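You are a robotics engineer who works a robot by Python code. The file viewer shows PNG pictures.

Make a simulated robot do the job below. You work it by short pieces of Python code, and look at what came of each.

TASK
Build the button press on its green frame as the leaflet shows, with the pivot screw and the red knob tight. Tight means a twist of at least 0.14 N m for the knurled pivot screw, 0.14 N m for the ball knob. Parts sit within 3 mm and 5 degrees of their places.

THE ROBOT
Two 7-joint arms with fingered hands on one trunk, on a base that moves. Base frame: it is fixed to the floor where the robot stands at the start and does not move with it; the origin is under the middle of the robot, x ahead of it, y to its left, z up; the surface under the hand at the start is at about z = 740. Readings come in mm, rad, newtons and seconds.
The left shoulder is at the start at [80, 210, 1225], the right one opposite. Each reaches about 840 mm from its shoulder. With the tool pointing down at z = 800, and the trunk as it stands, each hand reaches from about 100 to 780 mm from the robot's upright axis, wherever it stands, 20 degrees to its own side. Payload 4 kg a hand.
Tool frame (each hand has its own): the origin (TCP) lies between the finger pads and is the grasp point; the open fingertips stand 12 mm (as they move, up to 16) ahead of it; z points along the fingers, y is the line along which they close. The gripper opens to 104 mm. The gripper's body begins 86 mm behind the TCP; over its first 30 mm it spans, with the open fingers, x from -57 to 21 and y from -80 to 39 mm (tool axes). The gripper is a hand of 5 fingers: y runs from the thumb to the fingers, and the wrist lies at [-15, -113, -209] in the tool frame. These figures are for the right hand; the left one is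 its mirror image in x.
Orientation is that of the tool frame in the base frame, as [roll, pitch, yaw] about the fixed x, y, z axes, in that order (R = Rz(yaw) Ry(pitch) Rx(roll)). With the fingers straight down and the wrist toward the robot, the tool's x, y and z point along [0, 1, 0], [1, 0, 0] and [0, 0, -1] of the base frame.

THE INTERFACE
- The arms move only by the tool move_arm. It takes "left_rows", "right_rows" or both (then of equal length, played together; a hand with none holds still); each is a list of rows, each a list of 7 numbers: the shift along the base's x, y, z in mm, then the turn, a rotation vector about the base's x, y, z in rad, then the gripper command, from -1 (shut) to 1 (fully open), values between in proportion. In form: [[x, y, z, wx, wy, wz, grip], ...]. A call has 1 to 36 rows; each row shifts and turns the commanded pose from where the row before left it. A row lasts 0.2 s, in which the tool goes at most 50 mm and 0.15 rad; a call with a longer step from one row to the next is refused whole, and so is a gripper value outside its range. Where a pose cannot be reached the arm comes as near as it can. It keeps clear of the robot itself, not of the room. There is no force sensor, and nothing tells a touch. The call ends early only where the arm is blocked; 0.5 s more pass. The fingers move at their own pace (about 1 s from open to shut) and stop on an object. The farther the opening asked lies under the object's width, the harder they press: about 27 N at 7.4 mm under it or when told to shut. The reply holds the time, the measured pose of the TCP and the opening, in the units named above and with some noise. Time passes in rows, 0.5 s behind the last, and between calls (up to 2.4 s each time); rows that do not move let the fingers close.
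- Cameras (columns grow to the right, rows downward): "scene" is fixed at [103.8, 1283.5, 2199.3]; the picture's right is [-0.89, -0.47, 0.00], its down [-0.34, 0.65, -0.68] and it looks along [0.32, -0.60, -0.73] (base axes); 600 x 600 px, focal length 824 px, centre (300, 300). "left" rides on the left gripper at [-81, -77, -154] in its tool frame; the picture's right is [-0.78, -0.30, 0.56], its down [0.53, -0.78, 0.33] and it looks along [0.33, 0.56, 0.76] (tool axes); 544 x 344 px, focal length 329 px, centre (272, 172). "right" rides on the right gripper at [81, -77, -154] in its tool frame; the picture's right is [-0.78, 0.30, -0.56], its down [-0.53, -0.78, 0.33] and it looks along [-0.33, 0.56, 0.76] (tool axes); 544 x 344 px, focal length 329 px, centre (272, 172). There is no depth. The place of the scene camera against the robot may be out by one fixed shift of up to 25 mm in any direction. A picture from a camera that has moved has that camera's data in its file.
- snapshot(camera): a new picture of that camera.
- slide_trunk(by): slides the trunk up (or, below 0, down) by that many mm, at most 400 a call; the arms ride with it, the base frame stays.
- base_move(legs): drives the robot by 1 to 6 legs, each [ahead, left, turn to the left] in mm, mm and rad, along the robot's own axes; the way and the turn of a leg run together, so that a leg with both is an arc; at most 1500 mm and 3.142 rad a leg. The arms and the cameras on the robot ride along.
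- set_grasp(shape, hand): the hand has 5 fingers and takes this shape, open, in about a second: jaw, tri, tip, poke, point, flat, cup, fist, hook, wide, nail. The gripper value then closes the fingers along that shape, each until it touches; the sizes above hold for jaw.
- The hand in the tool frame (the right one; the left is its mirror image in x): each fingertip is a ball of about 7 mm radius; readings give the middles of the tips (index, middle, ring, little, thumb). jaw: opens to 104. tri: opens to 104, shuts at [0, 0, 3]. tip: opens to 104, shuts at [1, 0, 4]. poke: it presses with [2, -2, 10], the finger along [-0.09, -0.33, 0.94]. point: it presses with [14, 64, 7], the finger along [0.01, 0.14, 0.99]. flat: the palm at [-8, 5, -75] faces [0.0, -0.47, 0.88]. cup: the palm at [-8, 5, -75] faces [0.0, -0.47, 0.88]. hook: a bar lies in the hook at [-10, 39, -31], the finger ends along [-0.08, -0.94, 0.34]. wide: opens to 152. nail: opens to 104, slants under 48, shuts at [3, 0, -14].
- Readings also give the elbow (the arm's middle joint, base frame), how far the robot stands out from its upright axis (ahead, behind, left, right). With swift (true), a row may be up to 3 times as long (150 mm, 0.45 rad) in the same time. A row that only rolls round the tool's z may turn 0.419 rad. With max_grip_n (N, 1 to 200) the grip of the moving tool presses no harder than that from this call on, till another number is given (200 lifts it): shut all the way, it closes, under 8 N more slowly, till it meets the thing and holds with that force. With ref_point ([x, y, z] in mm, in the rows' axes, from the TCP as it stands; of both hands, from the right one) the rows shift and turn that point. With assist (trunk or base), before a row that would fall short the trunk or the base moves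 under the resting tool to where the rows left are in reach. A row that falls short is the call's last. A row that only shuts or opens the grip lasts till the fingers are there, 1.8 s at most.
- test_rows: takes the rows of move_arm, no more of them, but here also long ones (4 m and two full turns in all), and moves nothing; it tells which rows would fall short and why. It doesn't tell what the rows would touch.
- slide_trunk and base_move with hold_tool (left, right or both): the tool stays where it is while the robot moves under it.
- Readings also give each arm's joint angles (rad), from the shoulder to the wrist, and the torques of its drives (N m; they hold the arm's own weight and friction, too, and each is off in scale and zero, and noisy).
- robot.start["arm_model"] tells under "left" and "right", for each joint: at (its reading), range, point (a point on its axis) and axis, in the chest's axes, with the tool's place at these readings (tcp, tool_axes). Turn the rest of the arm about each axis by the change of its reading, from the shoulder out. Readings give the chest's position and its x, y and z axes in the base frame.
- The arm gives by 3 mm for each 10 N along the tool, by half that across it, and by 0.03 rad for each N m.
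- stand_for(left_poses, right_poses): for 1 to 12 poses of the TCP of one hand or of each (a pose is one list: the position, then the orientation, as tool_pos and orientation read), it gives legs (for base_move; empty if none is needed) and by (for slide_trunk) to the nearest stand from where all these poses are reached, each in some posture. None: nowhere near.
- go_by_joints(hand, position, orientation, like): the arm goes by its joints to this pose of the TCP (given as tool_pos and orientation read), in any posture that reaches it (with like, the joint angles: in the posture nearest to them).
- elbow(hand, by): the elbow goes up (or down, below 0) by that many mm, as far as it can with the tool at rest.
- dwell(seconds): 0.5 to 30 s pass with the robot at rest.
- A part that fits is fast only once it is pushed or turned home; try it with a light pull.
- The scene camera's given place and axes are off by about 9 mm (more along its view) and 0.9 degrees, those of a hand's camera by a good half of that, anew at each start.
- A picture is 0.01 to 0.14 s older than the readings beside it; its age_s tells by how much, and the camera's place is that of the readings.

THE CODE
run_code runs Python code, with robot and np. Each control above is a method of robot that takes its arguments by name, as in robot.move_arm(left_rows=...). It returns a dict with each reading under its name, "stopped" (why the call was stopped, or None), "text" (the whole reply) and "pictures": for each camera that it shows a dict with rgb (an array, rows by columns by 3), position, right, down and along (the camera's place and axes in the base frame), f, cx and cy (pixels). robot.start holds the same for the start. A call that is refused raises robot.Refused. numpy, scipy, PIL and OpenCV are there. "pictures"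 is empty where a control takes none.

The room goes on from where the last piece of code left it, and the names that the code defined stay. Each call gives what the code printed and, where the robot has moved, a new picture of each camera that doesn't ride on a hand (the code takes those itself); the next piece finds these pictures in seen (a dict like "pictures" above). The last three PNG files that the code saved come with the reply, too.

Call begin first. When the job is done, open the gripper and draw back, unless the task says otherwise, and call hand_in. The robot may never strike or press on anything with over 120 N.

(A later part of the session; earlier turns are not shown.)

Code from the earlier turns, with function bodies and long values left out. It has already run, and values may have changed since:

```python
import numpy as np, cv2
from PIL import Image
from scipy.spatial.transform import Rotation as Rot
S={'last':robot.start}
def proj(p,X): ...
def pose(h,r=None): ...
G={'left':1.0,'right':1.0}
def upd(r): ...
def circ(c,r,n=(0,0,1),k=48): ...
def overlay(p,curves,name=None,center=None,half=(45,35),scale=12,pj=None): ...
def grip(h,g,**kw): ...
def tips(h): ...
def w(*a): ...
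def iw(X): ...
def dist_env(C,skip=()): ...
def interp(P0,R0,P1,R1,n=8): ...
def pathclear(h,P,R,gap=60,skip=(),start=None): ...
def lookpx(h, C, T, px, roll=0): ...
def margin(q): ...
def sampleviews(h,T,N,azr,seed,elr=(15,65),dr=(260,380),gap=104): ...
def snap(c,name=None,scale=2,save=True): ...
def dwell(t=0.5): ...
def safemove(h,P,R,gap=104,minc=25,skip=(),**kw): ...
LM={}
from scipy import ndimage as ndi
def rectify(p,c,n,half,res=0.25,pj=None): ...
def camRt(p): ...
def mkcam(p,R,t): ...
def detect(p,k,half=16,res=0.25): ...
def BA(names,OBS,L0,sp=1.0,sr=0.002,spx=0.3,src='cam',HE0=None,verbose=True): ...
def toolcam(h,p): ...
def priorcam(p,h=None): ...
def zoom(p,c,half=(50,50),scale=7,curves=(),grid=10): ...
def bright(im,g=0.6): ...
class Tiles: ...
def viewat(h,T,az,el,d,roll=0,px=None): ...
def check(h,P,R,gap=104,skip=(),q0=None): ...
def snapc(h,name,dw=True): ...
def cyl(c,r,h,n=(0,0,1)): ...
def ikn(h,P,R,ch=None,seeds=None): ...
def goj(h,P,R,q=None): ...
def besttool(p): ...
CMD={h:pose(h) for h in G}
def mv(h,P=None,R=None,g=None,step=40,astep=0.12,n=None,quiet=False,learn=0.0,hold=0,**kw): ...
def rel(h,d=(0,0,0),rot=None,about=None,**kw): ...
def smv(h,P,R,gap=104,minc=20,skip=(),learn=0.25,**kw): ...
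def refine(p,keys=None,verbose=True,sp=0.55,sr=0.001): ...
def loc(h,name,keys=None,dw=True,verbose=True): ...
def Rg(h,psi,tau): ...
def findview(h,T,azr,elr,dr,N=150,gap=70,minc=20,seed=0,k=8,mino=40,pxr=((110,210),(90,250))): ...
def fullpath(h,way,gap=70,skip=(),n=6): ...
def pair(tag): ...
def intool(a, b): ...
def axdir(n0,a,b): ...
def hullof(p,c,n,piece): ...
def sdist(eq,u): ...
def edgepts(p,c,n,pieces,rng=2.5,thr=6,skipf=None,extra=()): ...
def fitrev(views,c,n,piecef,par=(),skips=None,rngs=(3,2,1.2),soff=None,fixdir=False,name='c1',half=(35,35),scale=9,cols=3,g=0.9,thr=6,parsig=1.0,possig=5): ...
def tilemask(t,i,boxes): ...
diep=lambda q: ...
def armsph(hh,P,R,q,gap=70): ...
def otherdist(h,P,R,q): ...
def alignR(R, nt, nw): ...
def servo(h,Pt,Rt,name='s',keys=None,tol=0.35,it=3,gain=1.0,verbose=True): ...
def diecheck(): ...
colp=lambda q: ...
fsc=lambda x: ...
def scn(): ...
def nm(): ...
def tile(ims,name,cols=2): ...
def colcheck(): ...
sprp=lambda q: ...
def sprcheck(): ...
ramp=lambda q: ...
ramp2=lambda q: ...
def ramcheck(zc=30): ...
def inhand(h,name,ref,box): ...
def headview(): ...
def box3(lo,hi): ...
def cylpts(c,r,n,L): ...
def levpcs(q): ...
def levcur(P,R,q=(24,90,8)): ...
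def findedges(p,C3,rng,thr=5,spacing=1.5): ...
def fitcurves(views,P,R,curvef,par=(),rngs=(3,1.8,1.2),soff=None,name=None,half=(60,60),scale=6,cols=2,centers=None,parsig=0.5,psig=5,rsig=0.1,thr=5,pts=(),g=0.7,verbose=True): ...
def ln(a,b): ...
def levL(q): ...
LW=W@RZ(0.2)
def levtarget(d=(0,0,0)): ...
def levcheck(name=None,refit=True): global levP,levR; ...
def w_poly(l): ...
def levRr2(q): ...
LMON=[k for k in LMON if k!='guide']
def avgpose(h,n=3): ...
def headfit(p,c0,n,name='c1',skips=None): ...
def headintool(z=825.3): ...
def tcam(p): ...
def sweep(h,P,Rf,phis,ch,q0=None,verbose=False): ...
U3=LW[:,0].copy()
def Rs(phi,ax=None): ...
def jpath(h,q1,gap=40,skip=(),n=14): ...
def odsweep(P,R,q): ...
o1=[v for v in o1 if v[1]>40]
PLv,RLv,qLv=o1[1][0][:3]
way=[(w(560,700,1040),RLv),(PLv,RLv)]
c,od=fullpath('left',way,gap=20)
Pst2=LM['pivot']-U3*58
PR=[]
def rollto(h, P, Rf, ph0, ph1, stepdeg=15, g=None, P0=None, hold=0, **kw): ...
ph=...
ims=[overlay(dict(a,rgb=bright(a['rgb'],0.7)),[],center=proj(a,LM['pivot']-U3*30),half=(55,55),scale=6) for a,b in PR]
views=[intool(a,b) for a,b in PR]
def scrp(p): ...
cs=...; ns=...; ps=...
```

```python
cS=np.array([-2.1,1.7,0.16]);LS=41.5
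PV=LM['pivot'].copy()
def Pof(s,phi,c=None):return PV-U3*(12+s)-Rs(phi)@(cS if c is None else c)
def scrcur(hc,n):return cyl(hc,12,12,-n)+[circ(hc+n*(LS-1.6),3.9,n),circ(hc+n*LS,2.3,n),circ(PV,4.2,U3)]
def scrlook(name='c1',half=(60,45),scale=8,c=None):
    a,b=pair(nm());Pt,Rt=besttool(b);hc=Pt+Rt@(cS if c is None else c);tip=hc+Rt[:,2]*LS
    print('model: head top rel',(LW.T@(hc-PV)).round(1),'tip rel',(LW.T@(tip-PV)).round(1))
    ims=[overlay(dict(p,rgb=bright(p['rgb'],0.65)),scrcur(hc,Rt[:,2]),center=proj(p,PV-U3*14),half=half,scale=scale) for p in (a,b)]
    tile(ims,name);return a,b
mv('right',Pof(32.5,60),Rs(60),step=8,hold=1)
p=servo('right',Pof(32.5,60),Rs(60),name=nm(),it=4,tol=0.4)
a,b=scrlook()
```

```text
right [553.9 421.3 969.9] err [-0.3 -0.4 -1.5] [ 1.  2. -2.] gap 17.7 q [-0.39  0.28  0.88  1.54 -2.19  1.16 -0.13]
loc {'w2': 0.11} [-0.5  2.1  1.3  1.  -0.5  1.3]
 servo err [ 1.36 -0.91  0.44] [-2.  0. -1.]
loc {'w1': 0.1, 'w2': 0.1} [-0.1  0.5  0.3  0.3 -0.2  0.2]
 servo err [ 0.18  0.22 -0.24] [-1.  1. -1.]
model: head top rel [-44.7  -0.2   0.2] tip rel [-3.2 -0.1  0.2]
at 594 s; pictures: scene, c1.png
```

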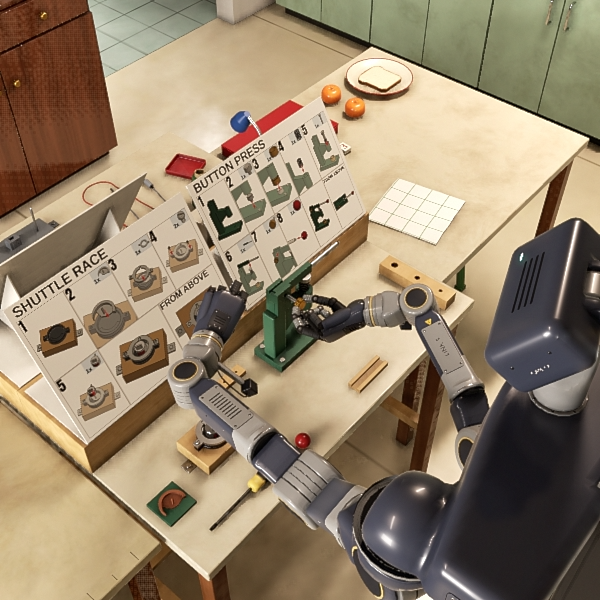

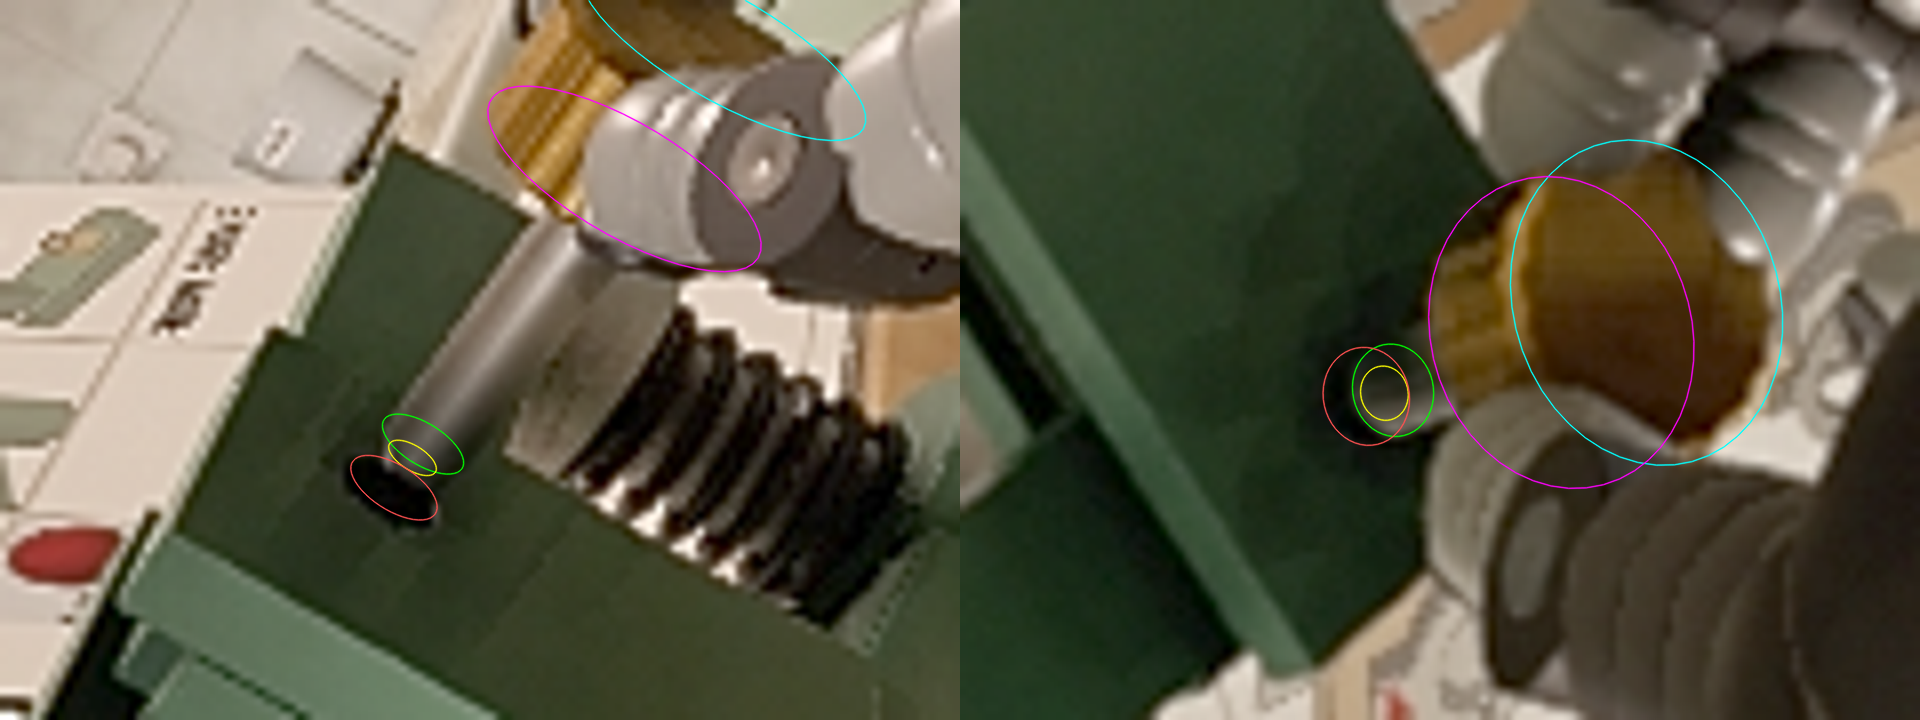

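```python
LMON=[k for k in LMON if k!='pivot']
def adv(d,step=2):
    P,R=CMD['right'];mv('right',P+U3*d,R,step=step,hold=1)
adv(6.5);a,b=scrlook('c1')
adv(5);a,b=scrlook('c2')
```

```text
right [560.7 420.9 971. ] err [-1.3  0.2 -0.9] [-0. -1. -1.] gap 17.7 q [-0.37  0.31  0.88  1.51 -2.2   1.17 -0.14]
model: head top rel [-38.8  -0.1   0.2] tip rel [ 2.7 -0.1  0.3]
right [566.5 421.9 970.7] err [-0.5  1.1 -1.2] [-0. -1. -1.] gap 17.7 q [-0.36  0.33  0.87  1.49 -2.22  1.17 -0.15]
model: head top rel [-33.3   0.3  -0.5] tip rel [ 8.2  0.4 -0.4]
at 597 s; pictures: scene, c1.png, c2.png
```

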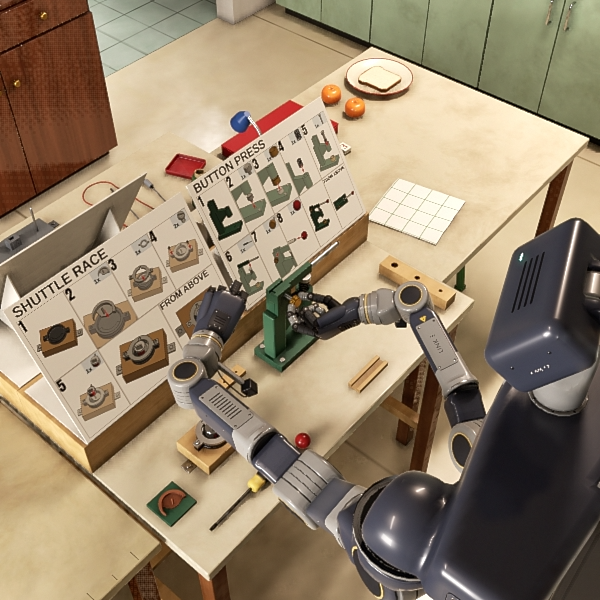

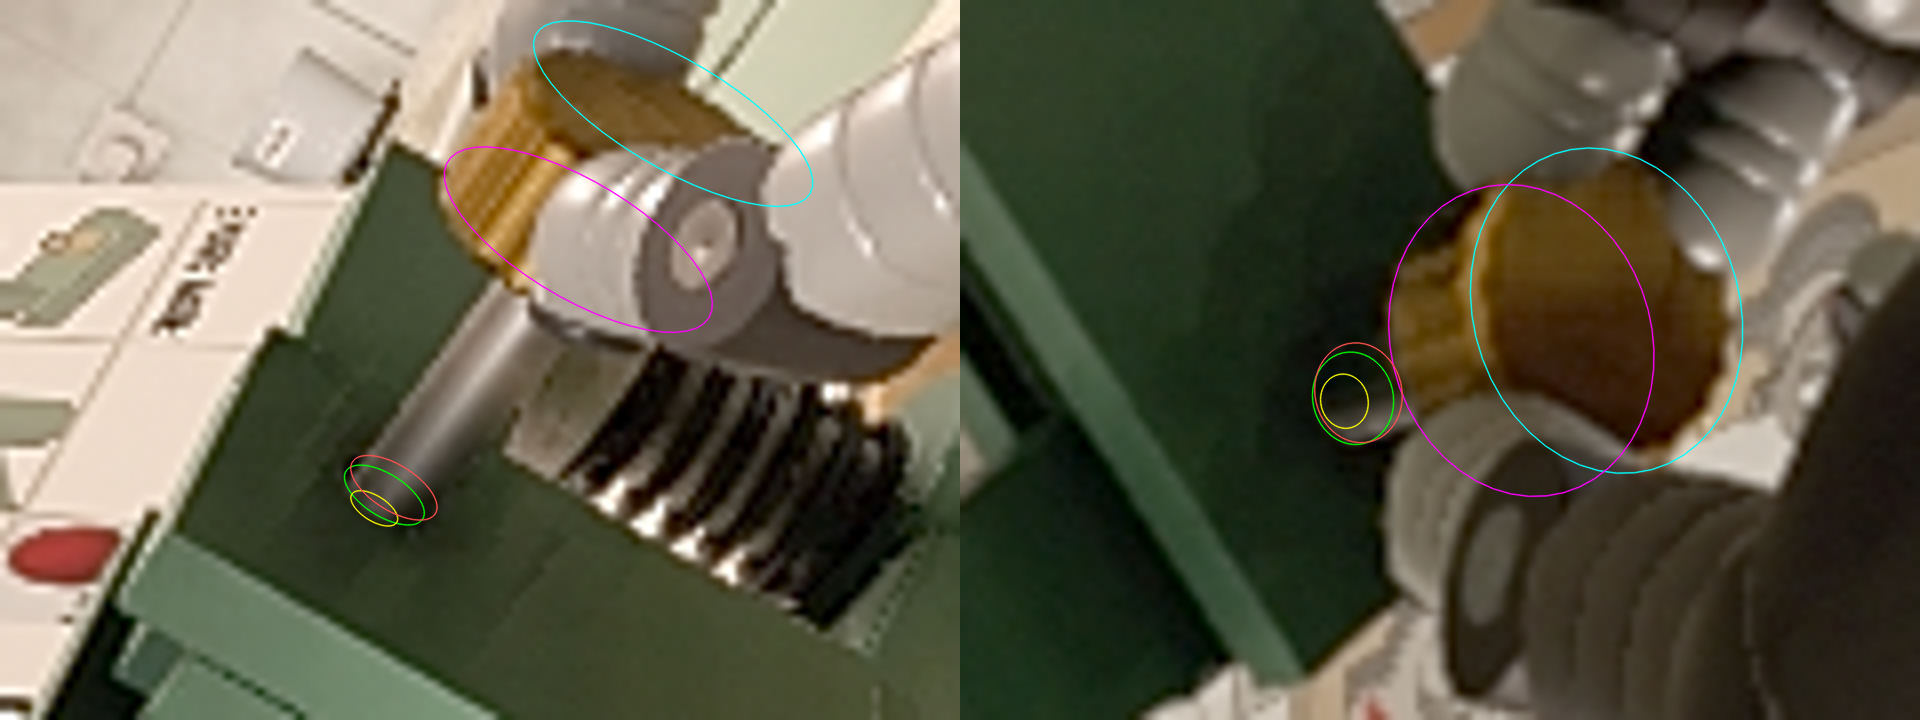

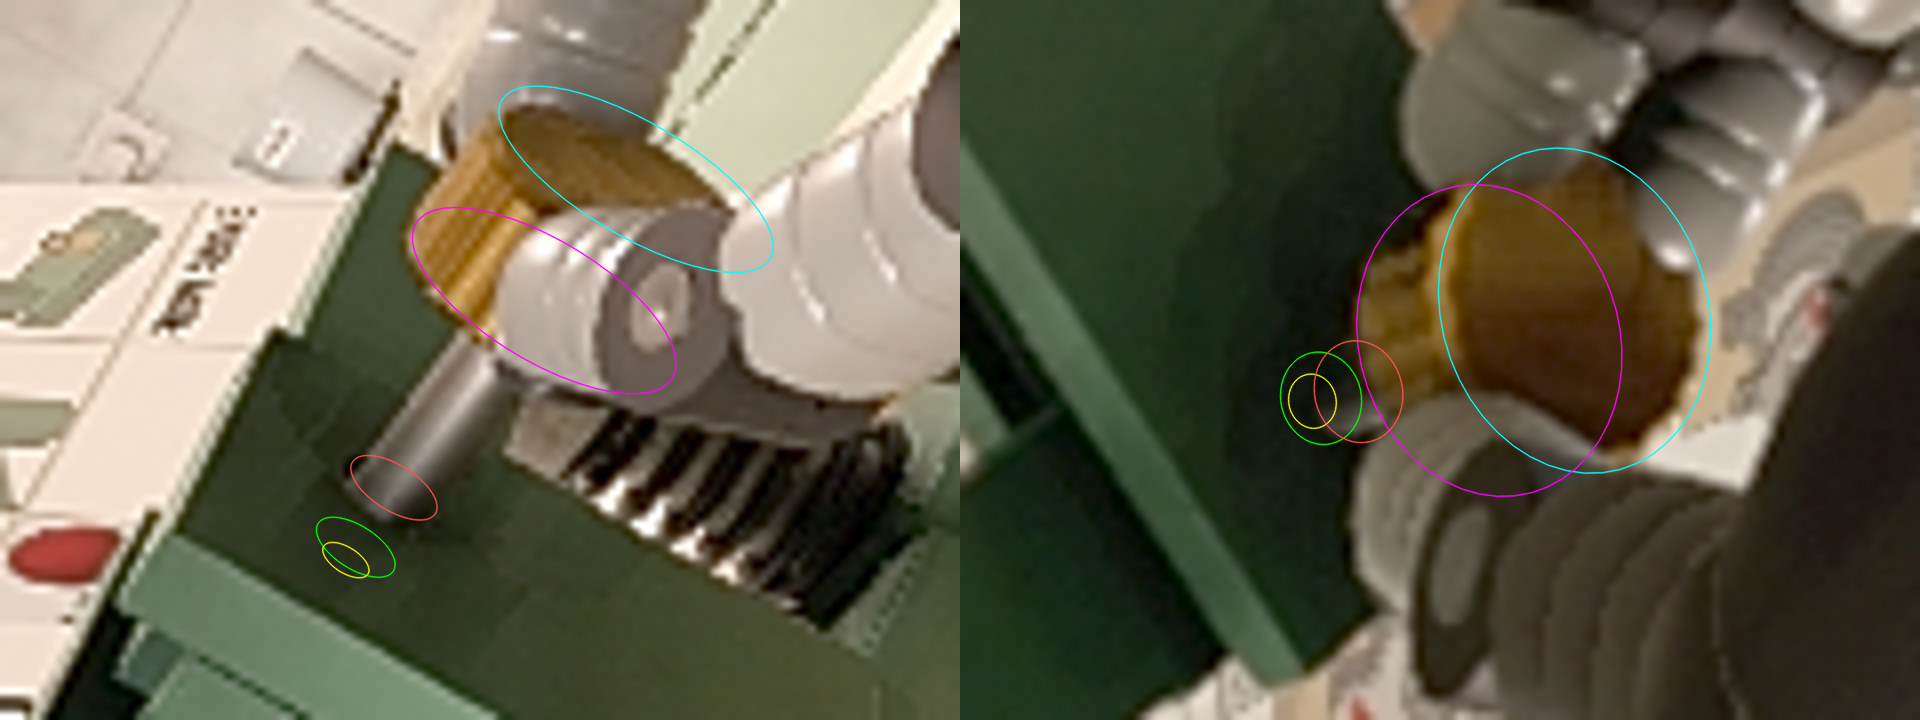

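```python
adv(5);a,b=scrlook('c1')
adv(5);a,b=scrlook('c2')
adv(4);a,b=scrlook('c3')
```

```text
right [571.3 421.  971.5] err [-0.7  0.2 -0.4] [-1.  1. -1.] gap 17.2 q [-0.38  0.36  0.9   1.48 -2.24  1.18 -0.16]
model: head top rel [-27.9  -0.2   0.4] tip rel [13.6 -0.2  0.3]
right [576.5 422.2 970.5] err [-0.5  1.4 -1.4] [ 3.  1. -1.] gap 17.2 q [-0.36  0.37  0.9   1.46 -2.25  1.18 -0.17]
model: head top rel [-22.3   0.5  -0.1] tip rel [19.2  0.5 -0.1]
right [580.3 420.5 971.7] err [-0.7 -0.3 -0.2] [-0.  0. -1.] gap 17.2 q [-0.36  0.39  0.89  1.44 -2.25  1.18 -0.17]
model: head top rel [-19.3  -0.2   0.3] tip rel [22.2 -0.1  0.3]
at 601 s; pictures: scene, c1.png, c2.png, c3.png
```

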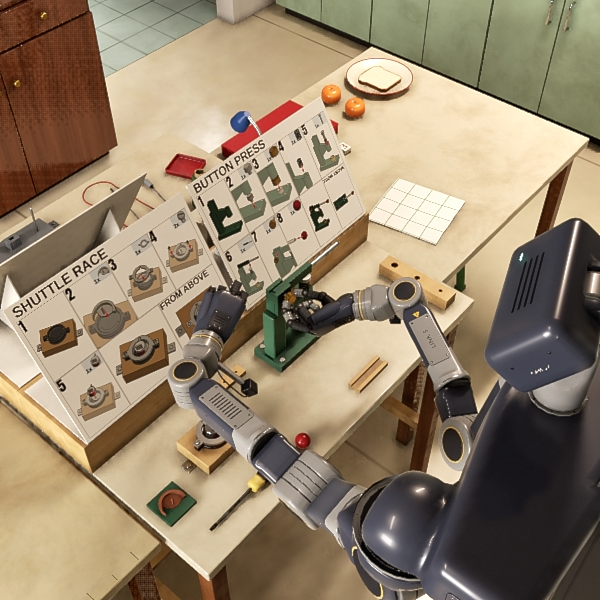

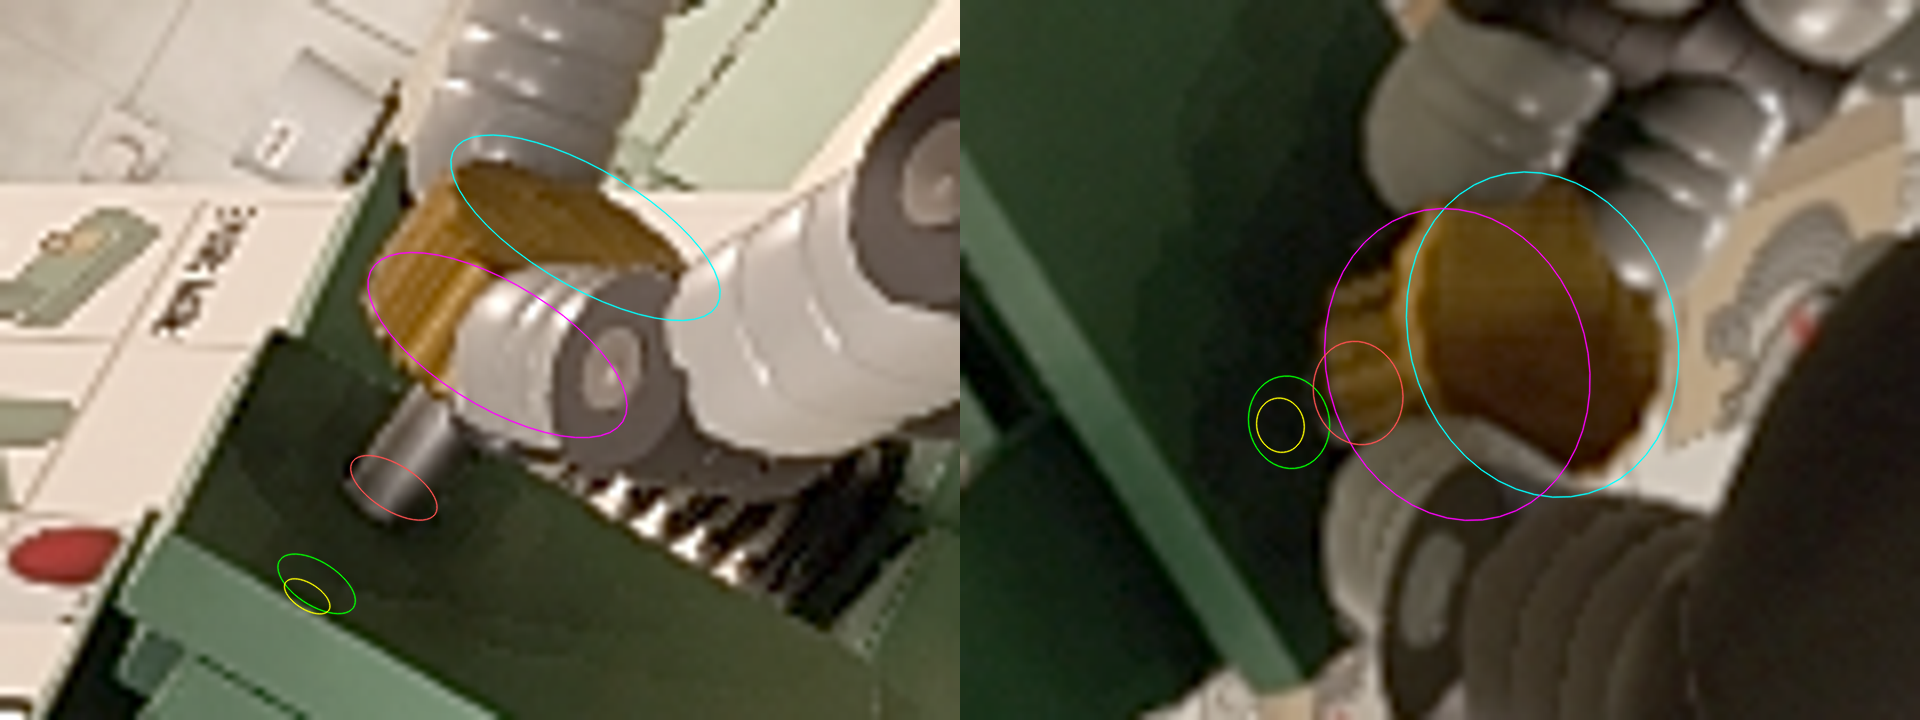

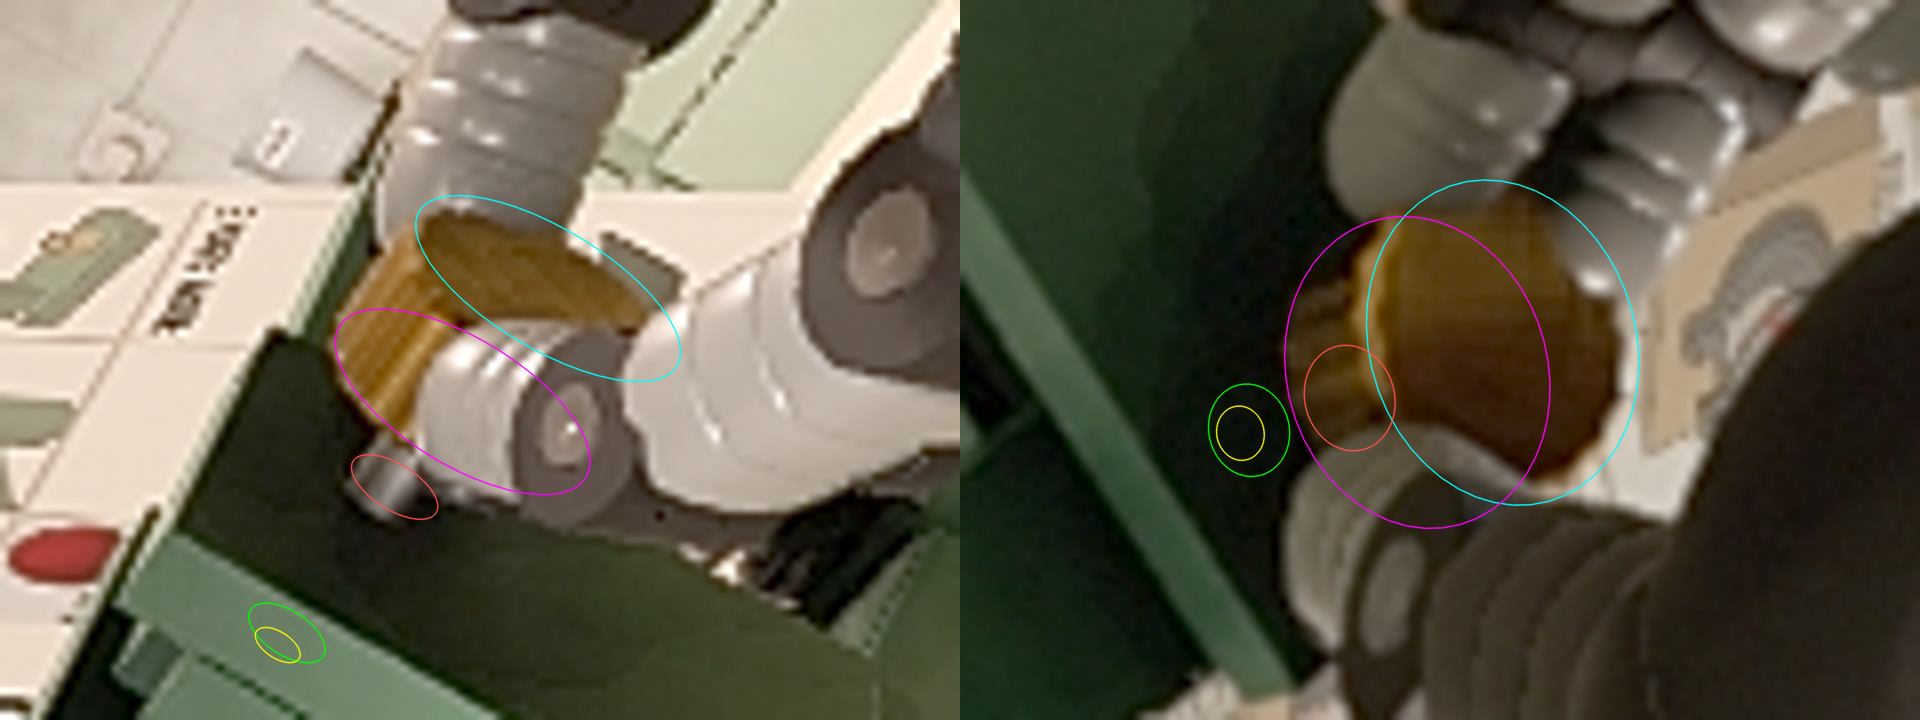

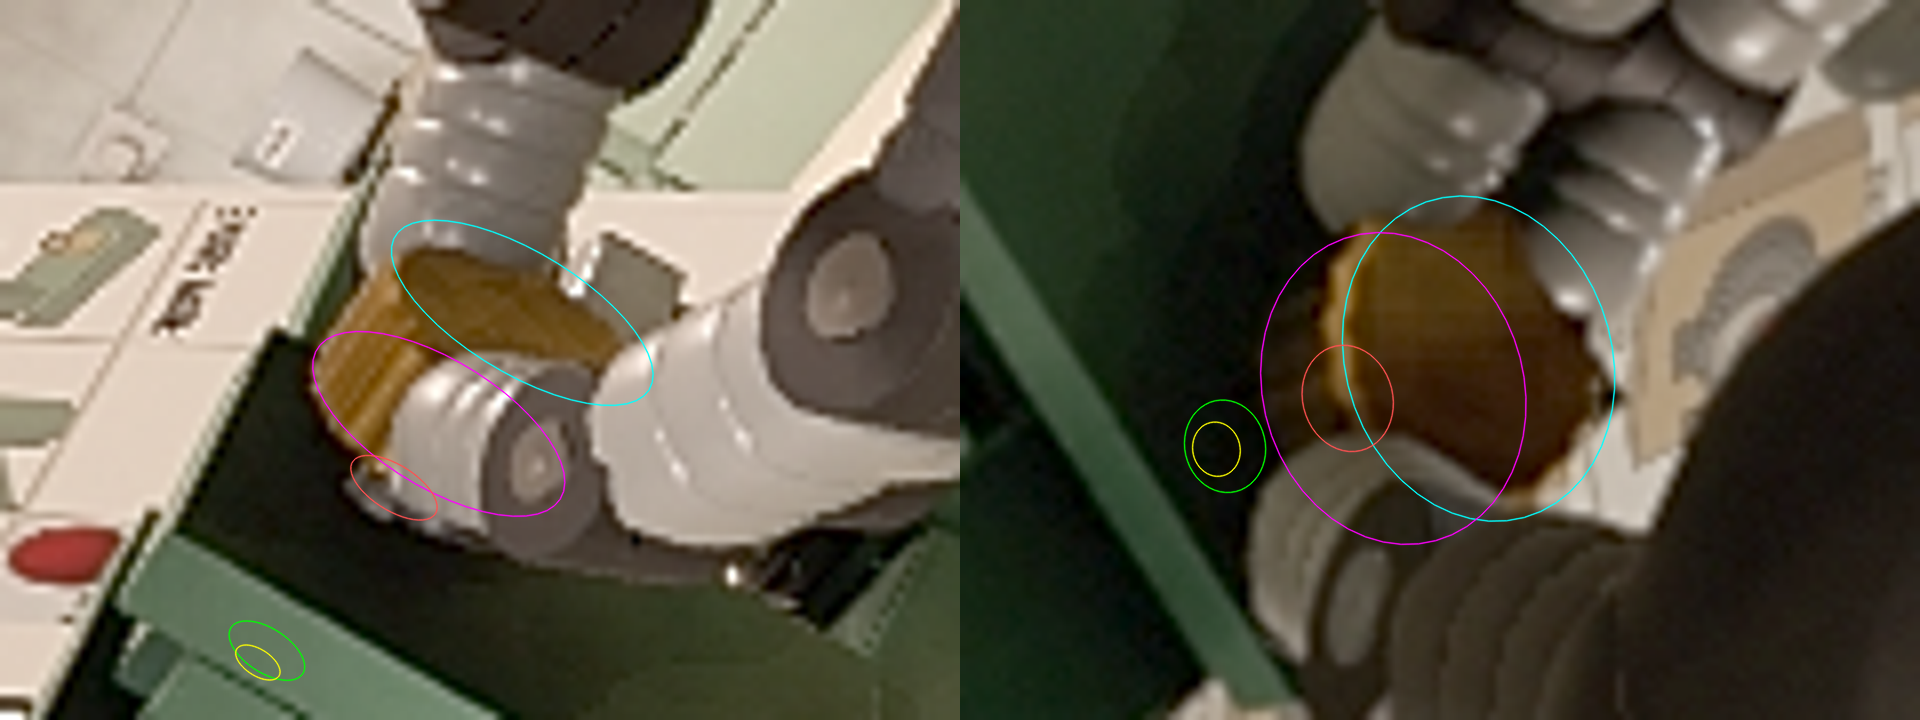

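```python
HEADP=[(0,11.3),(0.7,12),(11.3,12),(12,11.3)]
def brassmask(rgb):
    f=rgb.astype(float)+1;r,g,b=f[...,0],f[...,1],f[...,2]
    return ((b/r<0.45)&(g/r>0.45)&(g/r<0.95)&(r>22)).astype(float)
aL=a  # fixed left camera
def gapfit(p,s0=4,show=None,rng=6):
    m=ndi.gaussian_filter(brassmask(p['rgb']),0.5);ys,xs=np.nonzero(m>0.5);c=proj(p,PV-U3*(6+s0));k=np.hypot(xs-c[0],ys-c[1])<32;pts=np.c_[xs[k],ys[k]]+0.5
    ss=np.arange(max(-1.5,s0-rng),s0+rng,0.1);out=[]
    for s in ss:
        d=sdist(hullof(p,PV-U3*(12+s),-U3,HEADP)[1],pts);out.append(np.sum(np.clip(d+0.8,0,3)**2))
    s=ss[np.argmin(out)]
    if show is not None:show.append(overlay(dict(p,rgb=bright(p['rgb'],0.65)),cyl(PV-U3*(12+s),12,12,-U3)+[circ(PV,12,U3)],center=proj(p,PV-U3*8),half=(40,40),scale=8))
    return round(s,1)
def gaplook(s0=4,show=None,dw=True):
    p=snapc('left',nm(),dw);p=dict(aL,rgb=p['rgb']);return gapfit(p,s0,show)
ims=[];print(gapfit(aL,7,ims))
for i in range(3):
    adv(1.5);P,R=avgpose('right',2);print('  lag',(LW.T@(P-CMD['right'][0])).round(1),'gap',gaplook(5,ims,False))
tile(ims,'c1',2)
```

```text
6.2
right [582.3 420.7 971.5] err [-0.2 -0.1 -0.4] [-0.  2.  2.] gap 17.2 q [-0.35  0.39  0.89  1.44 -2.26  1.18 -0.17]
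  lag [-0.1 -0.3 -0.7] gap 4.5
right [582.4 420.6 971.2] err [-1.6 -0.2 -0.7] [-0.  2.  4.] gap 16.1 q [-0.35  0.39  0.89  1.44 -2.26  1.18 -0.17]
  lag [-1.6 -0.3 -0.8] gap 4.3
right [582.7 420.7 971. ] err [-2.8 -0.1 -0.9] [-0.  3.  3.] gap 16.2 q [-0.35  0.4   0.89  1.43 -2.26  1.18 -0.17]
  lag [-2.8 -0.2 -0.9] gap 3.7
at 606 s; pictures: scene, c1.png
```

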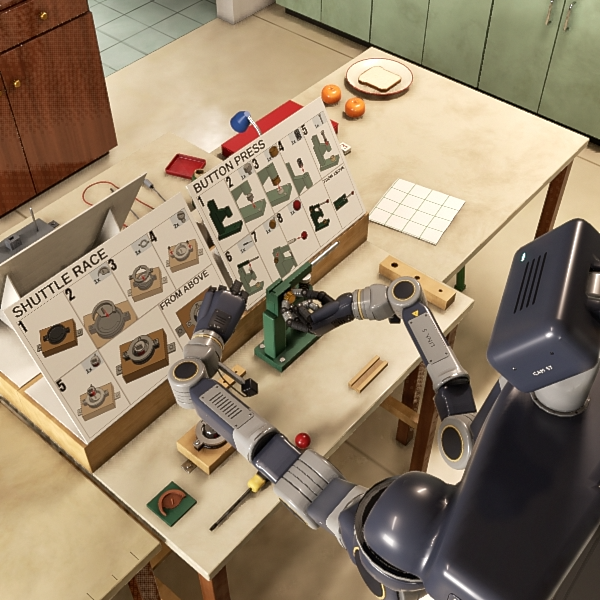

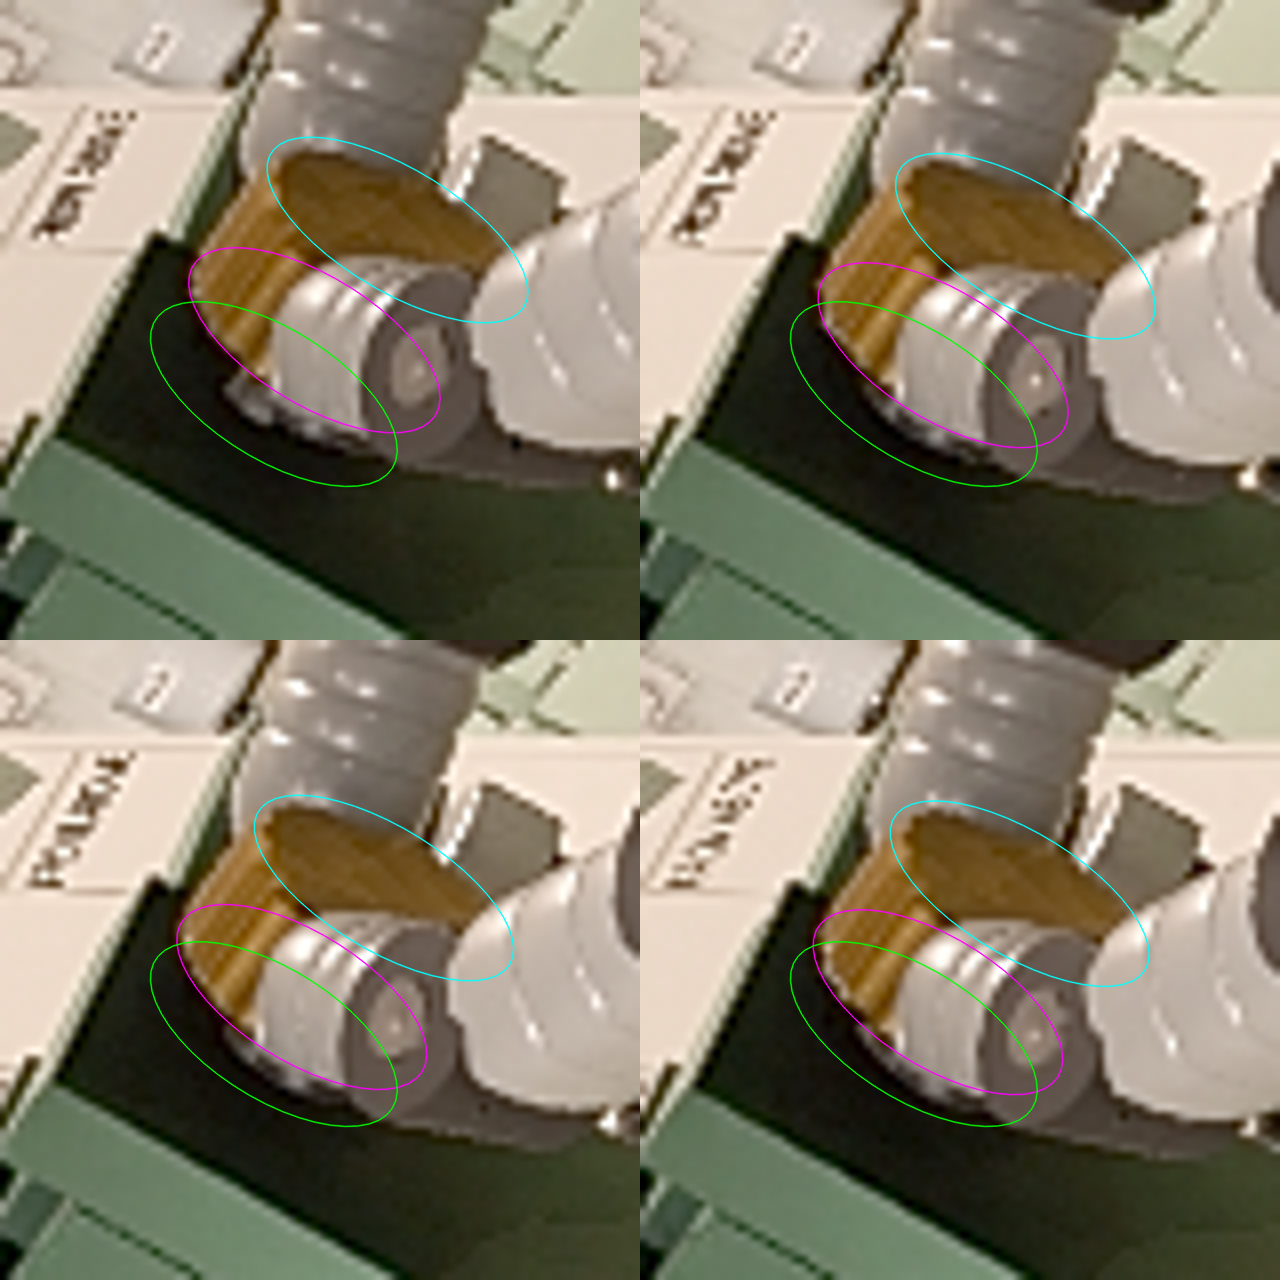

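```python
def stroke(h,Pf,Rf,s1,ph0,ph1,stepdeg=12,hold=0,quiet=False,**kw):
    # Pf(s,phi), Rf(phi): roll about the screw axis; what is left of the start offset fades out along the way
    Pa,Ra=CMD[h];n=max(1,int(np.ceil(abs(ph1-ph0)/stepdeg)));rows=[];d0=Pa-Pf(s1,ph0);Pp_,Rp=Pa,Ra
    for i in range(1,n+1):
        t=i/n;ph=ph0+(ph1-ph0)*t;Pi=Pf(s1,ph)+d0*(1-t);Ri=Rf(ph)
        rows.append(list(map(float,np.r_[Pi-Pp_,Rot.from_matrix(Ri@Rp.T).as_rotvec(),G[h]])));Pp_,Rp=Pi,Ri
    rows+=[[0,0,0,0,0,0,G[h]]]*hold
    r=upd(robot.move_arm(**{h+'_rows':rows},**kw));CMD[h]=(Pp_,Rp);P1,R1=pose(h)
    if r.get('stopped'):print('STOPPED',r['stopped']);CMD[h]=(P1,R1)
    if not quiet:print(h,'phi',ph1,'err',(LW.T@(P1-Pp_)).round(1),(LW.T@Rot.from_matrix(R1@Rp.T).as_rotvec()*1000).round(0),'gap',r[h+'_finger_gap'],'q',np.round(r[h+'_joint angles'],2))
    return not r.get('stopped')
print('cmd vs model',(LW.T@(CMD['right'][0]-Pof(4,60))).round(1))
ims=[];ph=60;s=4.0
for ph1 in (90,135,180,240):
    stroke('right',Pof,Rs,s-2.0,ph,ph1,stepdeg=8);ph=ph1
    s_=gaplook(4,ims);P,R=pose('right');print('  gap seen',s_,'by hand',round(-(P+R@cS-PV)@U3-12,1));s=min(s,s_+0.3)
tile(ims,'c1',2)
```

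```text
cmd vs model [ 2.9 -0.9  0.4]
right phi 90 err [-2.1 -1.2 -1.6] [-2.  3. -1.] gap 16.0 q [-0.33  0.43  1.03  1.25 -1.91  1.27 -0.09]
  gap seen 9.9 by hand 4.1
right phi 135 err [-2.5  0.6  0.4] [ 2. -3.  1.] gap 15.4 q [-0.36  0.48  1.22  0.94 -1.46  1.36  0.09]
  gap seen 4.8 by hand 4.5
right phi 180 err [-2.4 -1.1  0.3] [-1.  0. -5.] gap 15.6 q [-0.57  0.56  1.5   0.79 -1.07  1.32  0.39]
  gap seen 4.4 by hand 4.4
right phi 240 err [-1.  -0.3 -1. ] [ 5. -1. -6.] gap 17.0 q [-0.94  0.79  1.87  0.98 -0.7   0.93  0.92]
  gap seen 3.6 by hand 2.9
at 615 s; pictures: scene, c1.png
```

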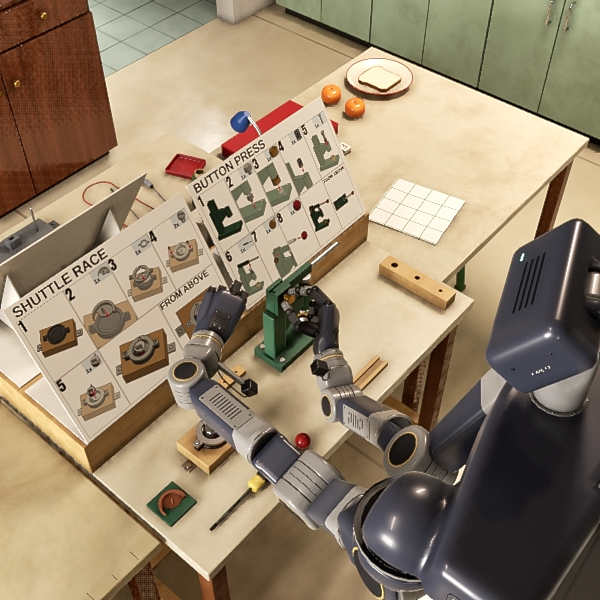

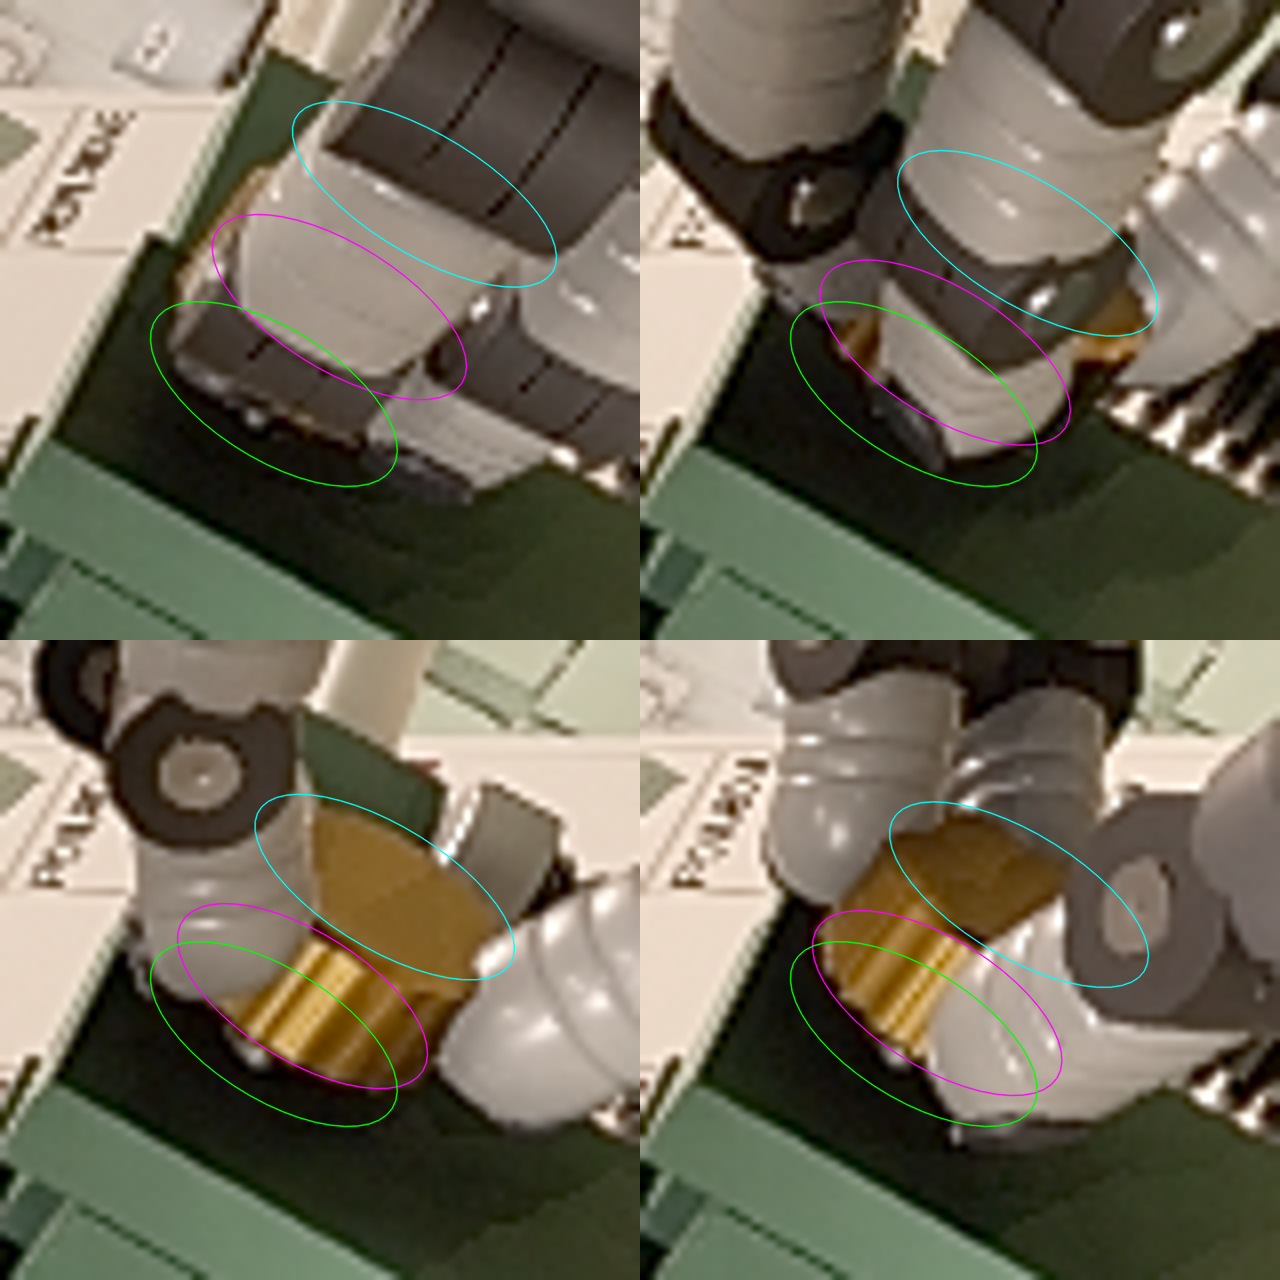

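```python
cG=np.array([-0.5,1.0,-0.3])
def PofG(s,phi):return Pof(s,phi,cG)
def cycle(s,ph0,pa=60,pb=240,push=1.2,adv_=0.6,gn=20,ims=None,turn=True):
    # fingers open, roll back, regrip, turn
    P,R=CMD['right'];mv('right',Pof(s,ph0,cG),R,quiet=True)
    grip('right',-0.36)
    stroke('right',PofG,Rs,s+0.6,ph0,pa,stepdeg=15,quiet=True)
    s1=gaplook(s,ims);P,R=pose('right');e=LW.T@(PofG(s1,pa)-P);print(' gap seen',s1,'hand off',e.round(1),'q',np.round(S['last']['right_joint angles'],2))
    if abs(s1-s)>2:s1=s
    mv('right',PofG(s1,pa)+U3*0.3,Rs(pa),quiet=True)
    grip('right',-1,max_grip_n=gn);dwell(0.5);t=tips('right');print(' tips',t[[0,1,4]].round(1).tolist())
    if turn:stroke('right',PofG,Rs,s1-push-adv_,pa,pb,stepdeg=9)
    return s1
ims=[]
s=cycle(3.6,240,ims=ims)
s2=gaplook(3,ims);print(s2)
s=cycle(s2,240,ims=ims)
s2=gaplook(3,ims);print(s2)
tile(ims,'c1',2)
```

```text
gap seen 4.8 hand off [-0.6 -0.8  1.4] q [-0.35  0.39  0.88  1.44 -2.25  1.17 -0.17]
 tips [[8.6, 12.4, 4.1], [-8.5, 12.2, 4.5], [0.6, -17.2, 3.2]]
right phi 240 err [-2.4 -1.1 -1.6] [ 1. -5. -7.] gap 12.8 q [-0.93  0.77  1.85  0.97 -0.67  0.94  0.91]
3.2
 gap seen 4.2 hand off [-0.8  0.1  0.2] q [-0.33  0.38  0.85  1.44 -2.25  1.16 -0.16]
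 tips [[8.6, 13.4, 3.8], [-8.8, 13.2, 3.7], [0.5, -16.7, 2.1]]
right phi 240 err [-1.5 -0.1 -0. ] [ 7. -5. -5.] gap 14.6 q [-0.94  0.76  1.83  0.98 -0.65  0.92  0.9 ]
2.6
at 642 s; pictures: scene, c1.png
```

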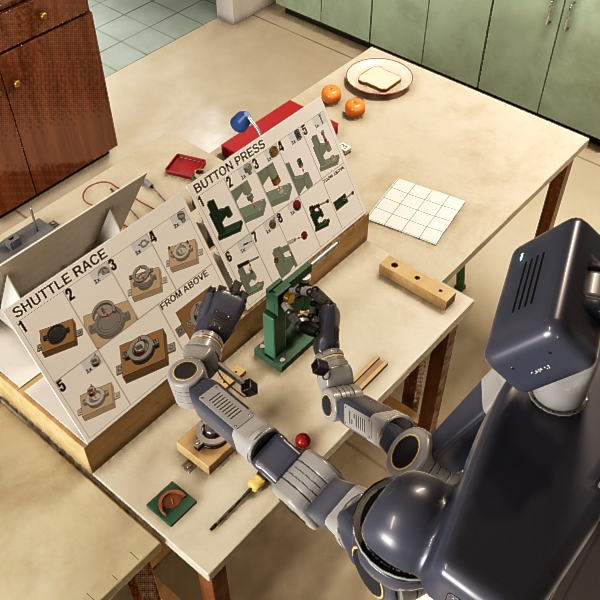

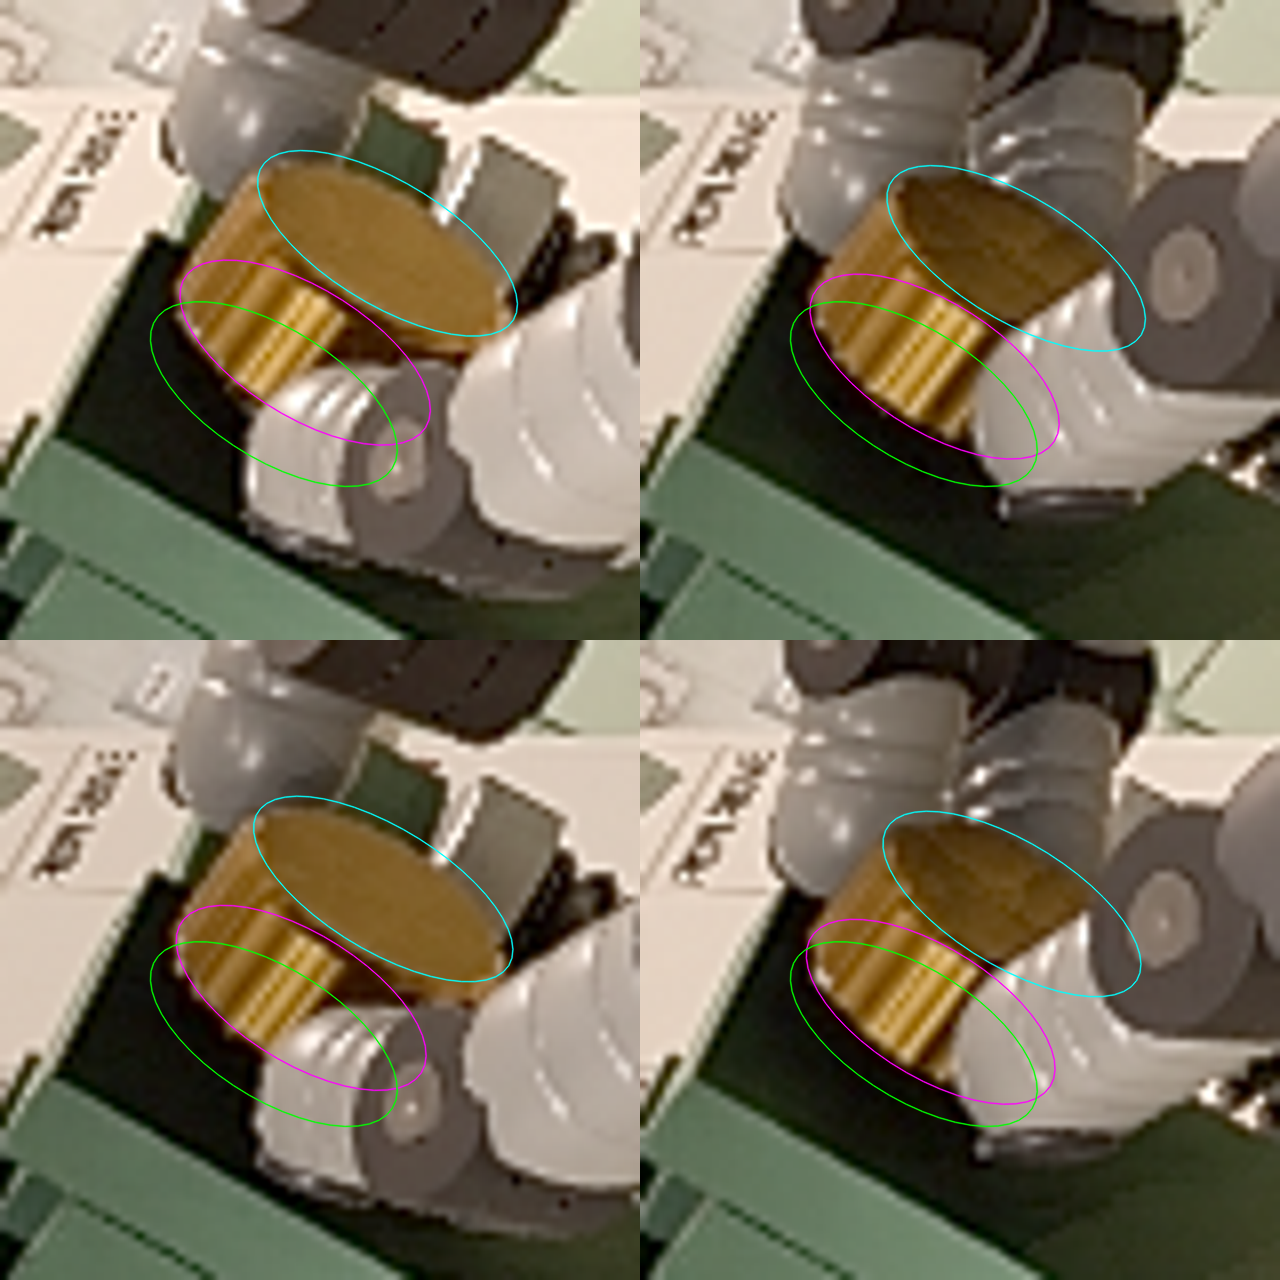

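```python
cG=np.array([-0.5,1.0,-1.1])
ims=[];s=3.6
for i in range(3):
    s1=cycle(s,240,ims=ims,push=0.3);s=s1-0.6
    print(tips('right')[[0,1,4]].round(1).tolist())
gaplook(2,ims)
tile(ims,'c1',2)
```

```text
gap seen 3.4 hand off [ 0.9 -0.   1.3] q [-0.33  0.39  0.86  1.43 -2.24  1.17 -0.17]
 tips [[9.2, 13.6, 4.0], [-8.2, 12.9, 3.3], [0.2, -16.8, 3.1]]
right phi 240 err [-1.4 -2.6 -2. ] [ 3. -6. -9.] gap 14.1 q [-0.93  0.76  1.81  0.96 -0.62  0.92  0.89]
[[9.2, 13.6, 4.0], [-9.8, 13.1, 4.5], [1.2, -15.9, 3.8]]
 gap seen 2.8 hand off [ 2.4 -2.3  3.1] q [-0.31  0.37  0.82  1.43 -2.24  1.15 -0.16]
 tips [[9.4, 11.6, 4.5], [-9.6, 12.9, 3.9], [-0.6, -17.8, 3.4]]
right phi 240 err [-2.3 -2.4 -0.5] [  2.  -5. -12.] gap 12.8 q [-0.94  0.75  1.81  0.96 -0.61  0.92  0.88]
[[8.6, 13.2, 5.1], [-9.6, 12.9, 3.9], [2.1, -17.5, 3.4]]
 gap seen 2.3 hand off [ 0.9 -0.8 -0.3] q [-0.29  0.38  0.8   1.43 -2.24  1.16 -0.15]
 tips [[9.9, 12.0, 4.2], [-8.8, 13.8, 3.1], [0.4, -17.3, 3.5]]
right phi 240 err [-2.8  0.3 -0.5] [  5.  -3. -13.] gap 14.2 q [-0.94  0.74  1.78  0.96 -0.56  0.91  0.85]
[[9.1, 13.3, 4.7], [-10.0, 14.8, 3.8], [-0.3, -15.3, 1.5]]
at 683 s; pictures: scene, c1.png
```

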